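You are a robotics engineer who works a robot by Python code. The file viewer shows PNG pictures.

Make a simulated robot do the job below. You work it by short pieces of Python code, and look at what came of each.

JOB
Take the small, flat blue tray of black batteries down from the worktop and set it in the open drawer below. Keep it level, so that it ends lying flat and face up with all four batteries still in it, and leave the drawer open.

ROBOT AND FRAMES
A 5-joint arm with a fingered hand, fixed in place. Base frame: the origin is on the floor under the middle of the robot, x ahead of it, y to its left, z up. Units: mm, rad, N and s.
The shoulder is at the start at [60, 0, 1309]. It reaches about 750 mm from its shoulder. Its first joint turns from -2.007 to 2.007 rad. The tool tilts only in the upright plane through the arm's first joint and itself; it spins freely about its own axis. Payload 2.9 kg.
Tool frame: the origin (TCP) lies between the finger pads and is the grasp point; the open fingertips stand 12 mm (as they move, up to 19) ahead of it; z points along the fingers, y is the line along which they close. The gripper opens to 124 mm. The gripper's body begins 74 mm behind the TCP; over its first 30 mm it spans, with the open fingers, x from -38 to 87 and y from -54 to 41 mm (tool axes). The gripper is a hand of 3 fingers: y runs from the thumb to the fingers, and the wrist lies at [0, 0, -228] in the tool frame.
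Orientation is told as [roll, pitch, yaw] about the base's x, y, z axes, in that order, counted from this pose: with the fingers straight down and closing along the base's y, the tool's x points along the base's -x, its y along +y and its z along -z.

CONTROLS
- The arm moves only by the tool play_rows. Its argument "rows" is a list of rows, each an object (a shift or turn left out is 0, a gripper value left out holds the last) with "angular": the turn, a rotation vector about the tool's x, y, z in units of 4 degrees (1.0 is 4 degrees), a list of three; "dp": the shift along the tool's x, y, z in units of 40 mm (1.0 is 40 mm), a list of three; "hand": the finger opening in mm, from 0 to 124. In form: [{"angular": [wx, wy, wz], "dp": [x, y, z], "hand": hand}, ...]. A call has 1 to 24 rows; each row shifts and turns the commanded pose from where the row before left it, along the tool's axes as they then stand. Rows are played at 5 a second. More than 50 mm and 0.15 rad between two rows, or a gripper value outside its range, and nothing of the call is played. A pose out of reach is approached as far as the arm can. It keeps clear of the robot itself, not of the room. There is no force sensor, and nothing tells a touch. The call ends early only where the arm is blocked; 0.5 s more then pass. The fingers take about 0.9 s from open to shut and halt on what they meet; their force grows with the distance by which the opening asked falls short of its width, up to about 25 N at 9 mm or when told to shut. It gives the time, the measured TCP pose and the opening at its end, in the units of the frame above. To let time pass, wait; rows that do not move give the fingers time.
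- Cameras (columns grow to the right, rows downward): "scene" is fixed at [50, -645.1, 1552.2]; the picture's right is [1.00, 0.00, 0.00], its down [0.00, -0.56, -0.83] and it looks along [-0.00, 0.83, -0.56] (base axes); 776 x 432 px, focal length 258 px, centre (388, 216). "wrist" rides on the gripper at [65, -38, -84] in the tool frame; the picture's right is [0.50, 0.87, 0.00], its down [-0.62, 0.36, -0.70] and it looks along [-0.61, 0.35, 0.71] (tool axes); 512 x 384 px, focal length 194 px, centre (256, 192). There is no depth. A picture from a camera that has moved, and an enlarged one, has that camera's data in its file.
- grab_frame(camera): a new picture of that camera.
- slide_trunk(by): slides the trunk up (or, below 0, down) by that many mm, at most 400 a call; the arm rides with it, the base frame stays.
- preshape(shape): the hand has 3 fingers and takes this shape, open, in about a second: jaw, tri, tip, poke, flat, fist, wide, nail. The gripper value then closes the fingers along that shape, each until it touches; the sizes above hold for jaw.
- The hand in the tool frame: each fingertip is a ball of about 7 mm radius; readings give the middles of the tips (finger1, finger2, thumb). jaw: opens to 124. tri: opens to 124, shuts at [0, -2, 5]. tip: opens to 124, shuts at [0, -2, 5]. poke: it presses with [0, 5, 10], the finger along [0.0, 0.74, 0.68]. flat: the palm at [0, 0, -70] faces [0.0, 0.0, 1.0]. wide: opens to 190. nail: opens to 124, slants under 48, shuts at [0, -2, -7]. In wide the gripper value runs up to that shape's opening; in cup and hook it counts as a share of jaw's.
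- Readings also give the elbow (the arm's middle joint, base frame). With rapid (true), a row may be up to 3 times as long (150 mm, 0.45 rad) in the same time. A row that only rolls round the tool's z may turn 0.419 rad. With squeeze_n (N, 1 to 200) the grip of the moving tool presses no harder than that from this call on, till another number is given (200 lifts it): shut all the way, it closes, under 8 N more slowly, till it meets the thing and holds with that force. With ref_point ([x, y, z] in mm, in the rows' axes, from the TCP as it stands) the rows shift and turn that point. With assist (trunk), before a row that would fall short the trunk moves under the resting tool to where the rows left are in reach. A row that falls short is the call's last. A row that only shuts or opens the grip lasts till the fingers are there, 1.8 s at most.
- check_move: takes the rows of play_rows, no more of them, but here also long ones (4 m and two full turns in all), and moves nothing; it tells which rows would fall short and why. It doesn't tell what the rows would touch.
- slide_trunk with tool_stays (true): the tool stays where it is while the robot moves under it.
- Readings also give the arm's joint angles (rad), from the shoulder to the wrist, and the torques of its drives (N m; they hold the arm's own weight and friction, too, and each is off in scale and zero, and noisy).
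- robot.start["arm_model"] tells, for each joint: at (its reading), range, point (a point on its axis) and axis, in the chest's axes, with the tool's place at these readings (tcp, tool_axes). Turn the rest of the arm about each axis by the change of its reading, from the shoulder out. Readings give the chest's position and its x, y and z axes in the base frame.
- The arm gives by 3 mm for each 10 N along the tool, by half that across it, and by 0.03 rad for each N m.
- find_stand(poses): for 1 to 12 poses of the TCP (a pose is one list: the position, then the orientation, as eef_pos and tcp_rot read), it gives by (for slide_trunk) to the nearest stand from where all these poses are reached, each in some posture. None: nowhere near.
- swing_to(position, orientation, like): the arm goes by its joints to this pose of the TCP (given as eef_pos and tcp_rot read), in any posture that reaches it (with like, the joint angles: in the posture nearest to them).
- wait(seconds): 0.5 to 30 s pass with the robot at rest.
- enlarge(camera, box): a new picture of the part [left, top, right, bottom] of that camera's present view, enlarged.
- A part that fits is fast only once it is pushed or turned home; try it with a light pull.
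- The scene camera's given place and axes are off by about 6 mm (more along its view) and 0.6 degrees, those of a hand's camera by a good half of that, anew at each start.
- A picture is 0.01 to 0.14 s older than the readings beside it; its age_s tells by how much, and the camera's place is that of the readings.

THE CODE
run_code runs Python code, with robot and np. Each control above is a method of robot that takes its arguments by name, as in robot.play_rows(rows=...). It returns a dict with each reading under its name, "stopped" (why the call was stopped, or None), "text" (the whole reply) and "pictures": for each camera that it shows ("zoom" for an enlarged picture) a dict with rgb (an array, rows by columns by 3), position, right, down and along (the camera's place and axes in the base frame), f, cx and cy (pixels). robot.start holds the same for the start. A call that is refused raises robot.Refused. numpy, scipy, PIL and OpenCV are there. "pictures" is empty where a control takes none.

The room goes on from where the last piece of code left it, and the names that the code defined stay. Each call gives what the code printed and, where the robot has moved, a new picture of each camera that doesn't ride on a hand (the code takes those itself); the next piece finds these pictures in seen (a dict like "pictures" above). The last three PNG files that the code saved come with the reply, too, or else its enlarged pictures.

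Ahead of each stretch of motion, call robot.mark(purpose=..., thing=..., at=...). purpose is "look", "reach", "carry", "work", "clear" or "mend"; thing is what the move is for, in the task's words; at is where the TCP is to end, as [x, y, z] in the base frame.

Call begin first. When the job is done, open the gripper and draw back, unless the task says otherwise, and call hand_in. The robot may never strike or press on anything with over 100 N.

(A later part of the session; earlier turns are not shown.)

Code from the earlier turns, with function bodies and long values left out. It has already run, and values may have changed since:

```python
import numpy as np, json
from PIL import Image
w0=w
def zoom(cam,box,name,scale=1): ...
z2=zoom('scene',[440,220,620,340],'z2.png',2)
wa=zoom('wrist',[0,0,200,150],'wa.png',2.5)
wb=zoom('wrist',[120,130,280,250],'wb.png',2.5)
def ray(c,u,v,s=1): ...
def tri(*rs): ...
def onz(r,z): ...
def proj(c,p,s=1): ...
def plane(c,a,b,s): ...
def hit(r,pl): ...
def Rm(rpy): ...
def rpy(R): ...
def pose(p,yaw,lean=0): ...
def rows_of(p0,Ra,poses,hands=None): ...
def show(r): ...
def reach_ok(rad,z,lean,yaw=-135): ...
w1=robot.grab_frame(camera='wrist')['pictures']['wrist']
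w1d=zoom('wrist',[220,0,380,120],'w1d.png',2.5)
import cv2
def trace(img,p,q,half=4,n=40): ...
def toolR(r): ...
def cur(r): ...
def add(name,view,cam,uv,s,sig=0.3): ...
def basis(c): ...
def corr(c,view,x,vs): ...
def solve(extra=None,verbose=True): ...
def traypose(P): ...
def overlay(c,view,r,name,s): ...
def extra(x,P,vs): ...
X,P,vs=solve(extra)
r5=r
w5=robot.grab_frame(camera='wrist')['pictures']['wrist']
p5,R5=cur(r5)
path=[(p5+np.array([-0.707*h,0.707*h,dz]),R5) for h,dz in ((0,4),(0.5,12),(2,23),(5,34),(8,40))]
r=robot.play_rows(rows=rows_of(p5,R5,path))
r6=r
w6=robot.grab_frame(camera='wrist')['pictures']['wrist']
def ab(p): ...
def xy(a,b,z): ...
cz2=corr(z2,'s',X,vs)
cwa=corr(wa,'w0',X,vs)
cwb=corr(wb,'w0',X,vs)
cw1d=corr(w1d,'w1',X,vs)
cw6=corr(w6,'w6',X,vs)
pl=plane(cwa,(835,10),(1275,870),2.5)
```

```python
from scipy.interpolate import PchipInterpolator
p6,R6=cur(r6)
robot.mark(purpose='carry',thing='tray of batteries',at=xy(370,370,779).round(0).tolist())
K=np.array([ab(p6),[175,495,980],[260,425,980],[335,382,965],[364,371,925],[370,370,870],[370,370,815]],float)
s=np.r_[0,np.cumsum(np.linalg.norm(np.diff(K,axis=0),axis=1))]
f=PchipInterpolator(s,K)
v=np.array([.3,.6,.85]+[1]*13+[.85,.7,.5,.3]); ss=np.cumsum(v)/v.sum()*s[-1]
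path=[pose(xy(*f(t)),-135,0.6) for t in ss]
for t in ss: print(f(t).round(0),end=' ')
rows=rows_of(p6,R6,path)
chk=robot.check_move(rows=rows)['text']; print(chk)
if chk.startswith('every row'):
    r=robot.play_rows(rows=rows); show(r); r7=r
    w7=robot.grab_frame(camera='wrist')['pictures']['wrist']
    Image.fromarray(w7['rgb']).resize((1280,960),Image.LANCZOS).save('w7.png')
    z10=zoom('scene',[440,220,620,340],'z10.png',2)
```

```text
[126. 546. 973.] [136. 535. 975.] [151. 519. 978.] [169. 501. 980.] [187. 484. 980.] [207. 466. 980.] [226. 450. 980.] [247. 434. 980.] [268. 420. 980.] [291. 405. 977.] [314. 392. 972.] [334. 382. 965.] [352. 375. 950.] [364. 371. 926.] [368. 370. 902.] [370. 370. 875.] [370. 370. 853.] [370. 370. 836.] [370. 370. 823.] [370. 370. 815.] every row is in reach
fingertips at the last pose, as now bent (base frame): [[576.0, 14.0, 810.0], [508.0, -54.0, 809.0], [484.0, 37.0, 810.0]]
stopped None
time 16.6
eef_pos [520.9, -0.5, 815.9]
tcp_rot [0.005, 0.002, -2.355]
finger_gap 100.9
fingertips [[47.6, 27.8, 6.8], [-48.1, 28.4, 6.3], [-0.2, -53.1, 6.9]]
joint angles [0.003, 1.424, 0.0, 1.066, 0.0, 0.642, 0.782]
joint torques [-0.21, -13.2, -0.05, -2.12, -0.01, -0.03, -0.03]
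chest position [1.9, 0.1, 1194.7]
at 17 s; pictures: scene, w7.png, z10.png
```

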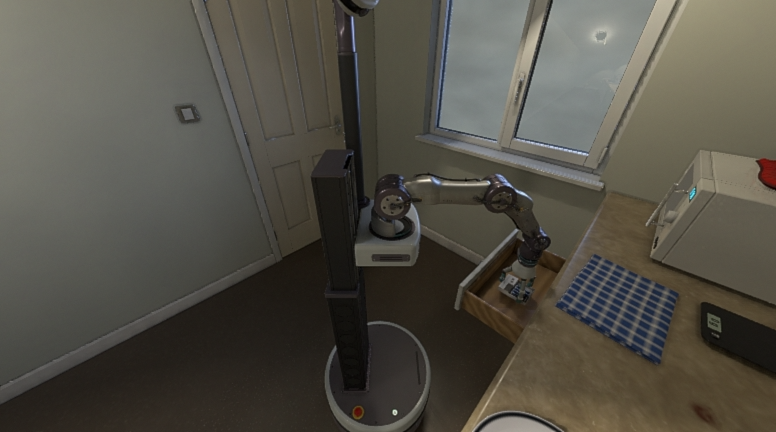

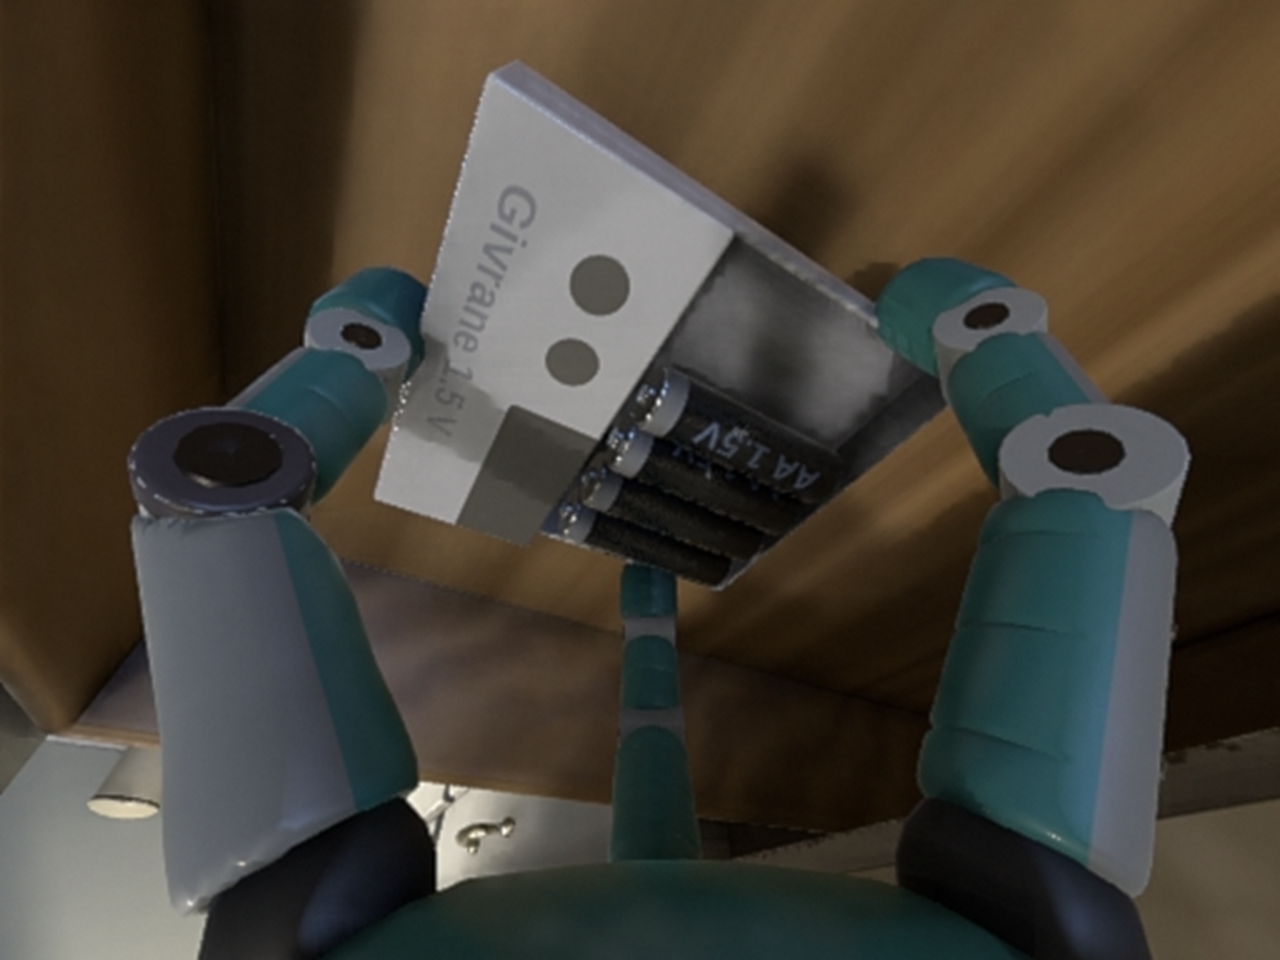

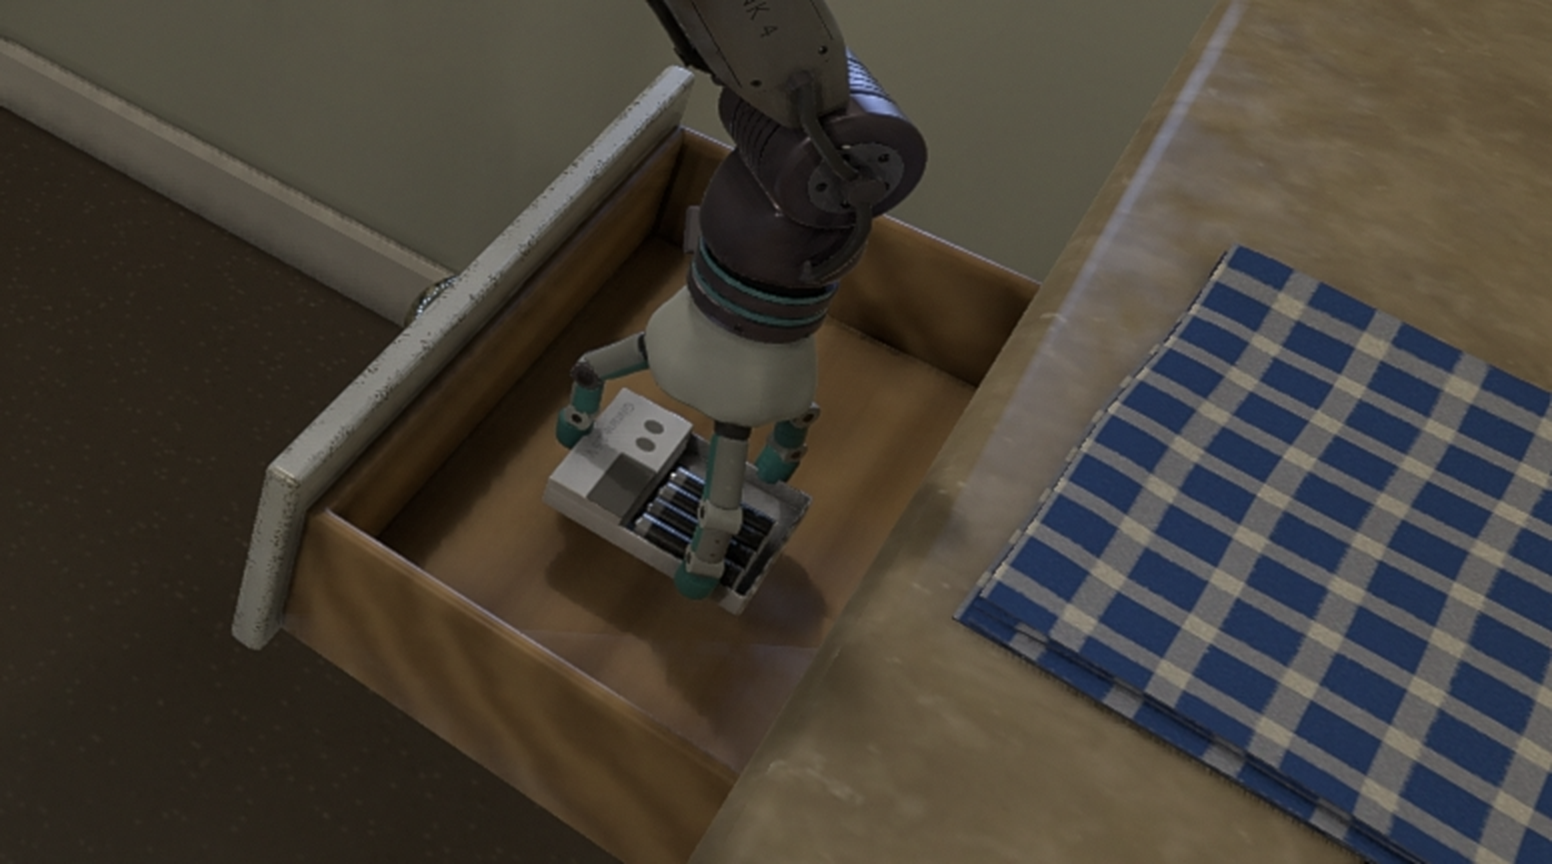

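```python
cw7=corr(w7,'w7',X,vs)
pl=plane(cwa,(150,430),(885,122),2.5)
print('near floor edge',[ab(hit(ray(cw7,*u,2.5),pl)) for u in ((345,562),(615,630),(915,711))])
pl=plane(cz2,(660,235),(380,540),2)
print('front floor edge',[ab(hit(ray(cw7,*u,2.5),pl)) for u in ((211,5),(217,200),(224,390))])
pl=plane(cw1d,(268,0),(462,738),2.5)
print('near top',[ab(hit(ray(cw7,*u,2.5),pl)) for u in ((60,738),(430,783),(605,804))])
print(ab(r['eef_pos']))
```

```text
near floor edge [array([207.4, 308.1, 765.5]), array([207.4, 442.9, 763.6]), array([208. , 686.9, 764.5])]
front floor edge [array([387.9, 269.1, 775.7]), array([352.2, 268.3, 774.4]), array([291.8, 266.7, 770.8])]
near top [array([198.4, 258.9, 842.3]), array([197.2, 369.5, 842. ]), array([196.3, 445.9, 841.6])]
[368.  368.7 815.9]
at 17 s; pictures: none, as the robot has not moved
```

```python
p7,R7=cur(r7)
robot.mark(purpose='carry',thing='tray of batteries',at=[521,0,781])
path=[(np.array([p7[0],p7[1],z]),R7) for z in (809,800,792,787,784,782,780.5)]
r=robot.play_rows(rows=rows_of(p7,R7,path)); show(r); r8=r
w8=robot.grab_frame(camera='wrist')['pictures']['wrist']
Image.fromarray(w8['rgb']).resize((1280,960),Image.LANCZOS).save('w8.png')
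z11=zoom('scene',[475,265,565,325],'z11.png',2)
cw8=corr(w8,'w8',X,vs)
```

```text
stopped None
time 18.5
eef_pos [521.3, -0.3, 780.7]
tcp_rot [0.005, 0.002, -2.355]
finger_gap 101.0
fingertips [[47.6, 27.8, 6.8], [-48.1, 28.4, 6.3], [-0.6, -52.6, 5.4]]
joint angles [0.002, 1.545, 0.0, 0.941, 0.0, 0.649, 0.784]
joint torques [0.37, -13.45, 0.04, -2.08, -0.02, -0.11, -0.06]
chest position [1.9, 0.1, 1194.7]
at 19 s; pictures: scene, w8.png, z11.png
```

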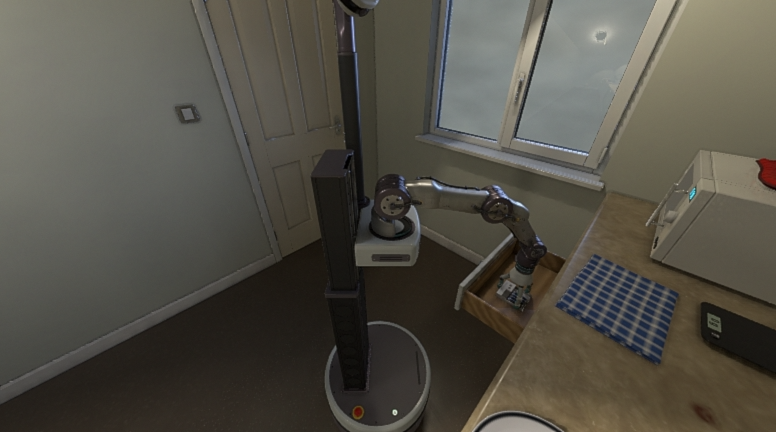

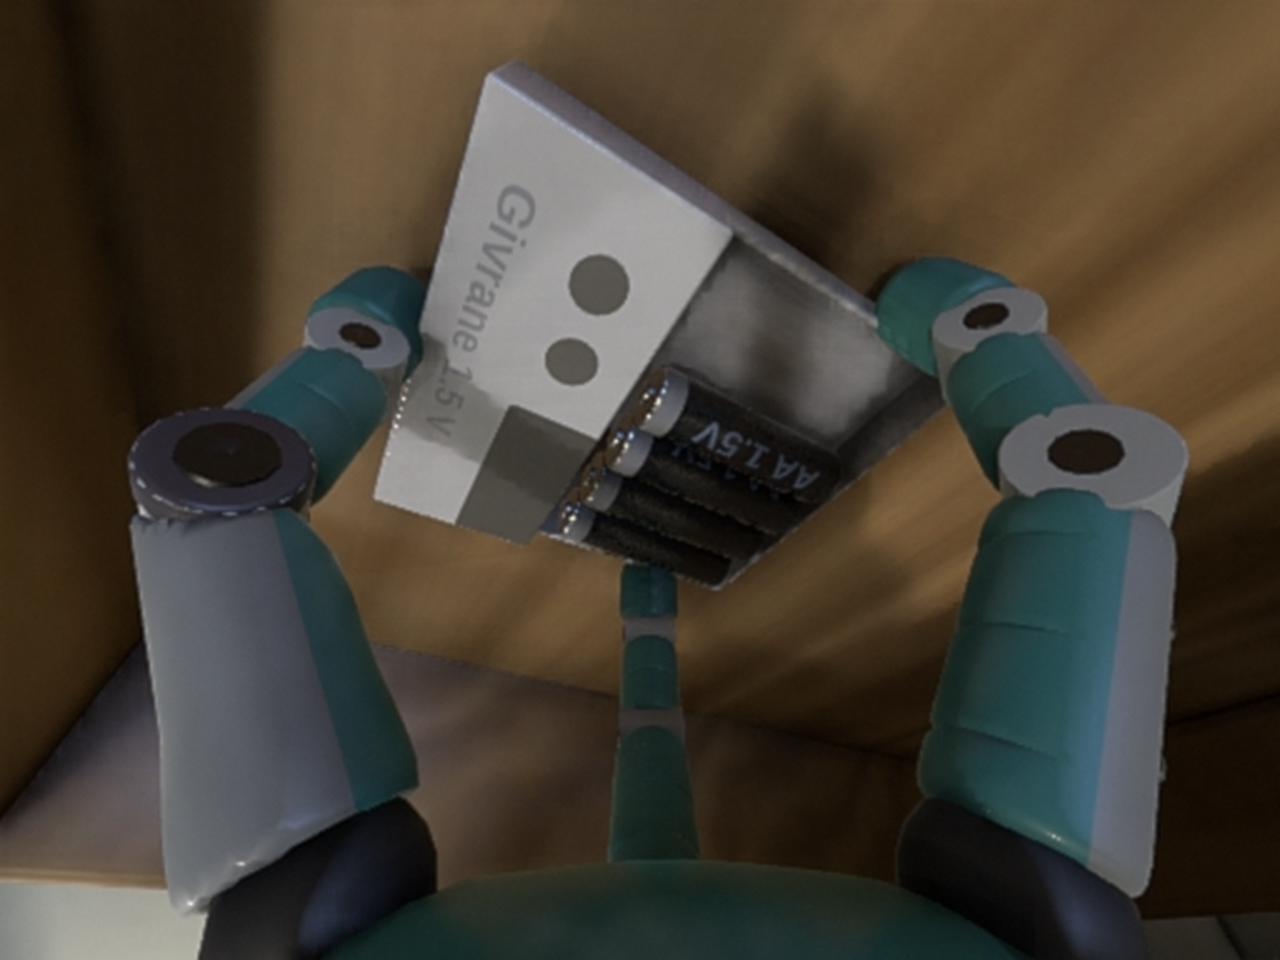

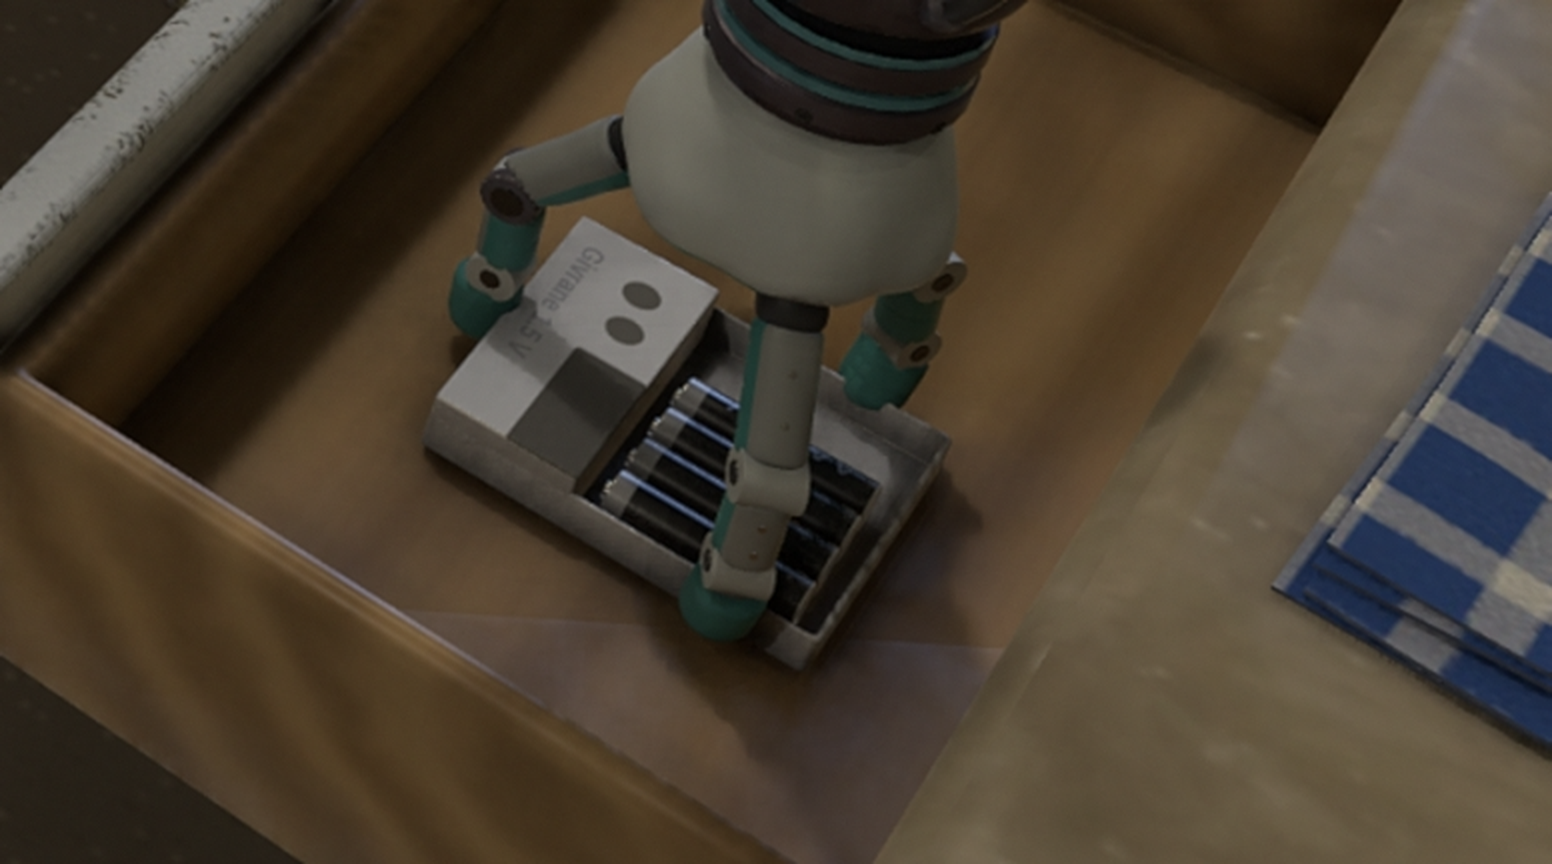

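```python
pl=plane(cwa,(150,430),(885,122),2.5)
print('near floor edge',[ab(hit(ray(cw8,*u,2.5),pl)) for u in ((378,645),(615,694),(915,757))])
c11=corr(z11,'s',X,vs)
p8,R8=cur(r8)
print('tray bottom z',p8[2]-(r5['eef_pos'][2]-P['spot'][2]))
for k in ('dot1','dot2'):
    print(k,proj(c11,p8+R8@(R5.T@(P[k]-p5)),2))
print(np.abs(w8['rgb'][20:230,150:380].astype(int)-w7['rgb'][20:230,150:380]).mean())
ga=cv2.cvtColor(w7['rgb'],cv2.COLOR_RGB2GRAY).astype(np.float32);gb=cv2.cvtColor(w8['rgb'],cv2.COLOR_RGB2GRAY).astype(np.float32)
for (x0,y0,x1,y1) in ((215,95,260,160),(190,65,222,110),(270,160,335,205)):
    M=np.eye(2,3,dtype=np.float32); _,M=cv2.findTransformECC(ga[y0:y1,x0:x1],gb[y0:y1,x0:x1],M,cv2.MOTION_TRANSLATION); print(M[:,2])
```

```text
near floor edge [array([207.3, 332.2, 764.1]), array([207.5, 443.4, 763.4]), array([207.8, 667.7, 762.5])]
tray bottom z 763.4802314784042
dot1 [637.3513026  295.63390697]
dot2 [620.34637079 330.31880592]
7.690386473429951
[-0.22090994 -0.10976116]
[-0.37006363 -0.7358904 ]
[-0.42201254  0.01532502]
at 19 s; pictures: none, as the robot has not moved
```

```python
robot.mark(purpose='clear',thing='tray of batteries',at=[500,10,980])
r=robot.play_rows(rows=[{'hand':108},{'hand':122}]); show(r)
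p9,R9=cur(r)
print(min(np.hypot(t[0],t[1]) for t in r['fingertips']))
if min(np.hypot(t[0],t[1]) for t in r['fingertips'])>63:
    path=[(p9+np.array([dx,dy,dz]),R9) for dx,dy,dz in ((0,0,10),(0,0,32),(0,0,65),(0,0,102),(-4,2,140),(-12,6,175),(-21,10,199))]
    r=robot.play_rows(rows=rows_of(p9,R9,path)); show(r)
w9=robot.grab_frame(camera='wrist')['pictures']['wrist']
Image.fromarray(w9['rgb']).resize((1280,960),Image.LANCZOS).save('w9.png')
z12=zoom('scene',[475,265,565,325],'z12.png',2)
z13=zoom('scene',[440,200,776,432],'z13.png',2)
```

```text
stopped None
time 19.9
eef_pos [521.2, -0.7, 780.3]
tcp_rot [0.005, 0.002, -2.355]
finger_gap 122.4
fingertips [[58.0, 32.9, 5.2], [-58.4, 33.1, 6.1], [0.2, -67.7, 4.4]]
joint angles [0.003, 1.546, 0.0, 0.939, 0.0, 0.649, 0.782]
joint torques [-0.1, -12.72, 0.17, -2.1, 0.02, -0.01, -0.01]
chest position [1.7, 0.1, 1194.7]
66.68140670381811
stopped None
time 21.9
eef_pos [501.3, 8.2, 979.7]
tcp_rot [0.005, 0.004, -2.355]
finger_gap 123.1
fingertips [[58.0, 32.9, 5.2], [-58.4, 33.1, 6.1], [0.2, -67.7, 4.4]]
joint angles [-0.014, 0.923, 0.0, 1.433, 0.0, 0.777, 0.799]
joint torques [-0.15, -11.15, -0.13, -2.65, -0.03, 0.07, -0.02]
chest position [1.6, 0.1, 1194.7]
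at 22 s; pictures: scene, w9.png, z12.png, z13.png
```

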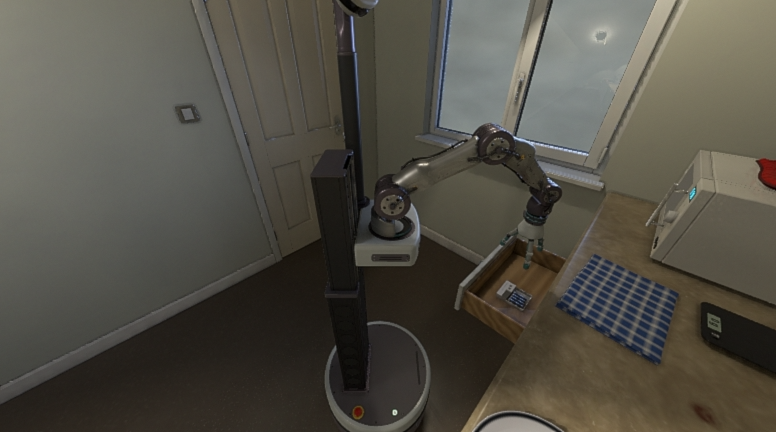

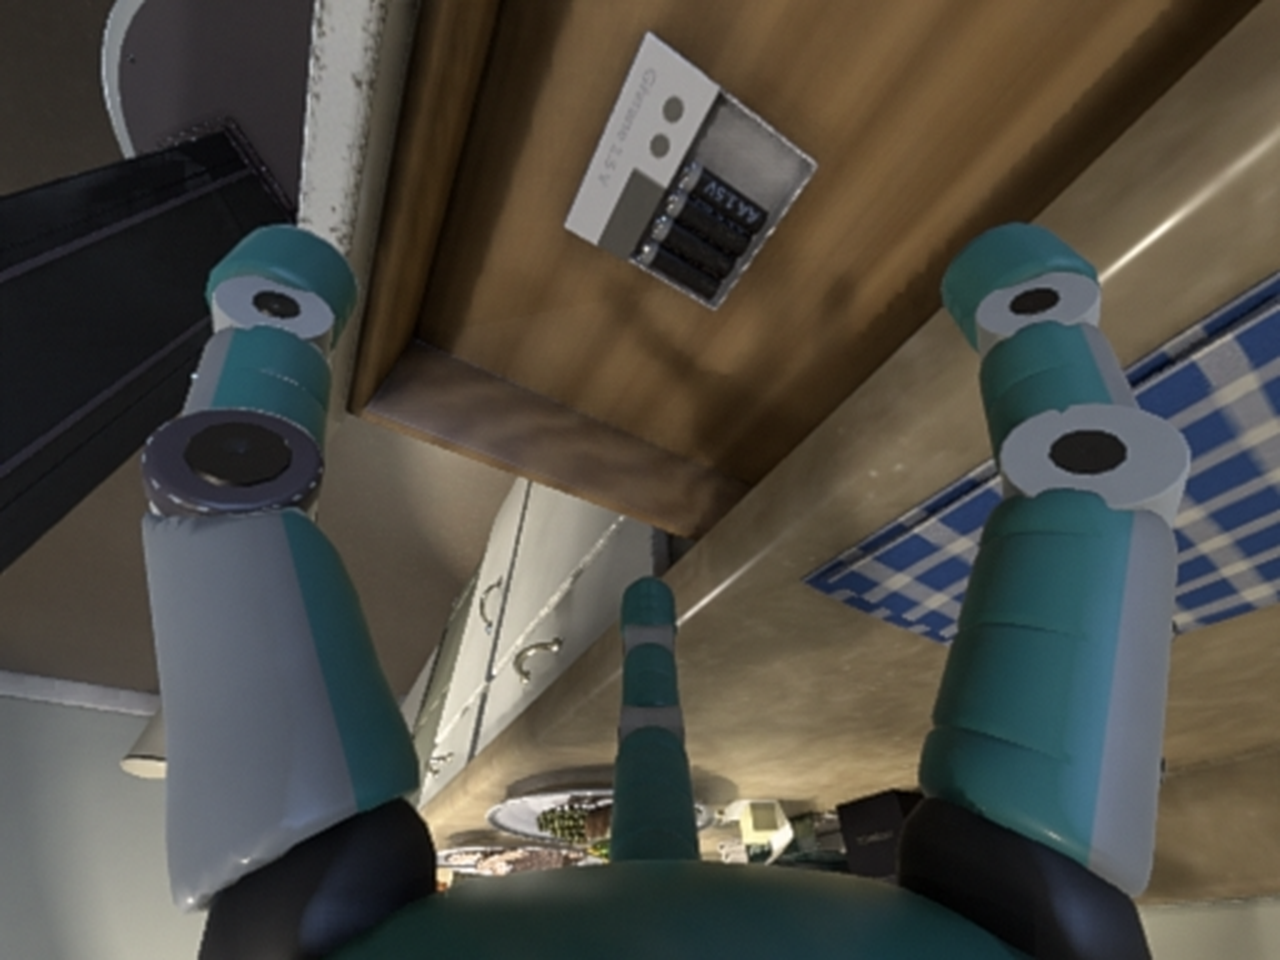

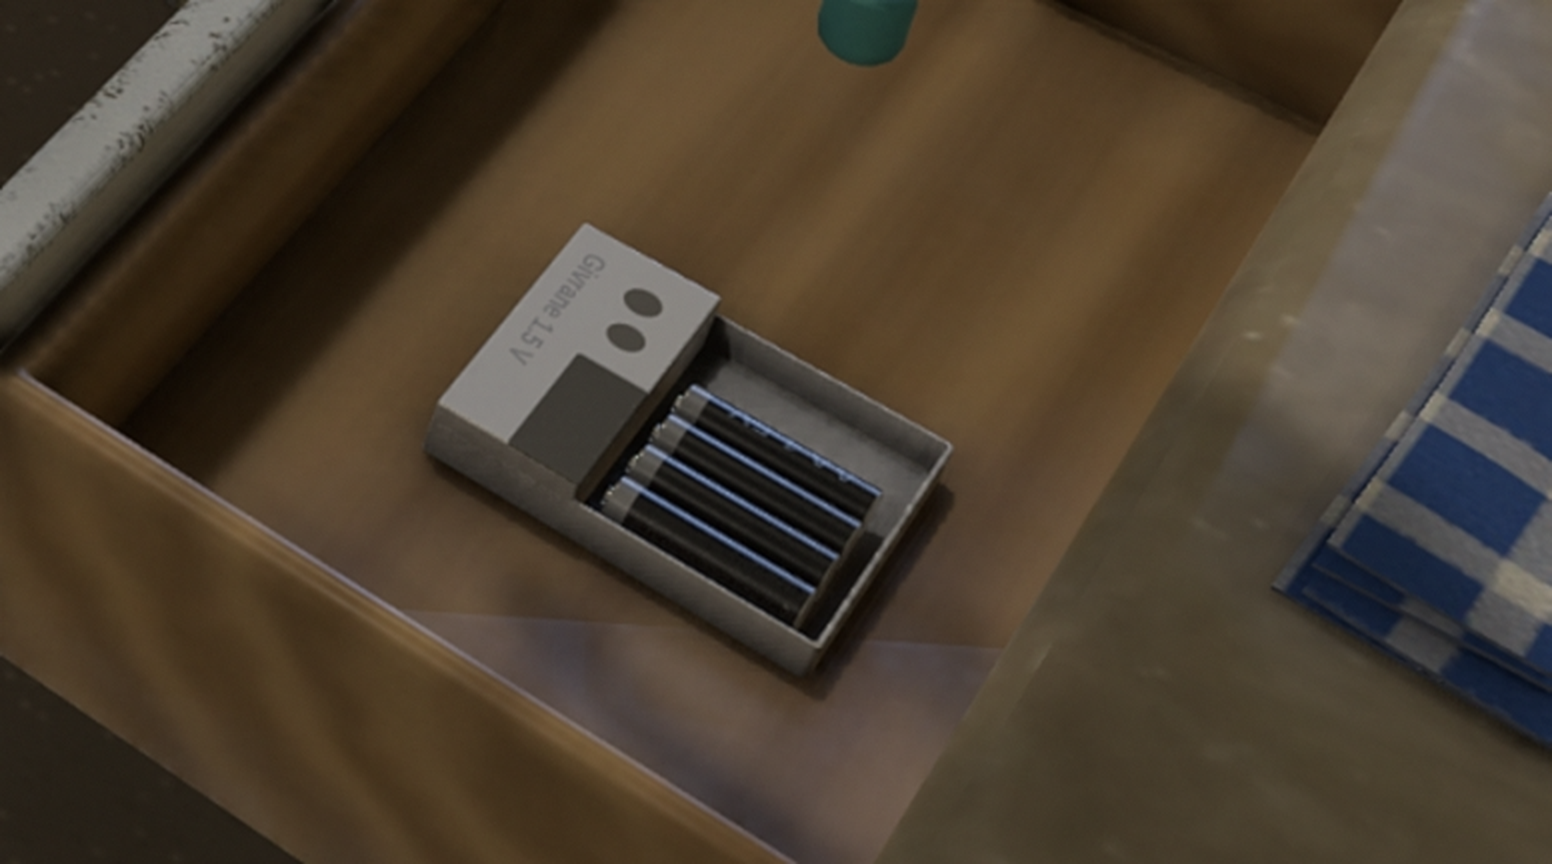

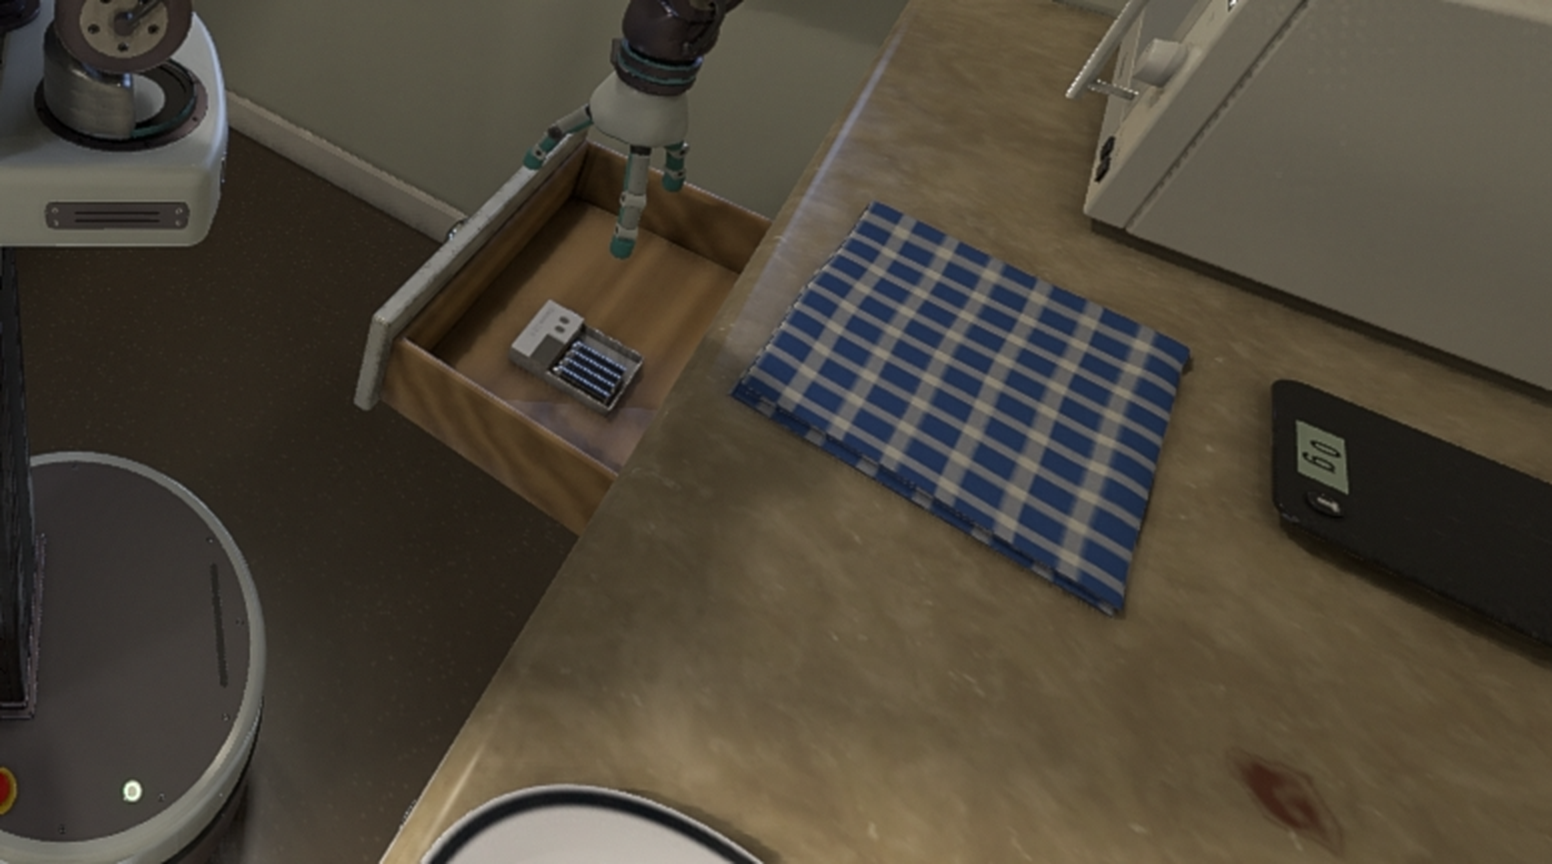

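Request:
hand_in()

```text
Handed in.
```

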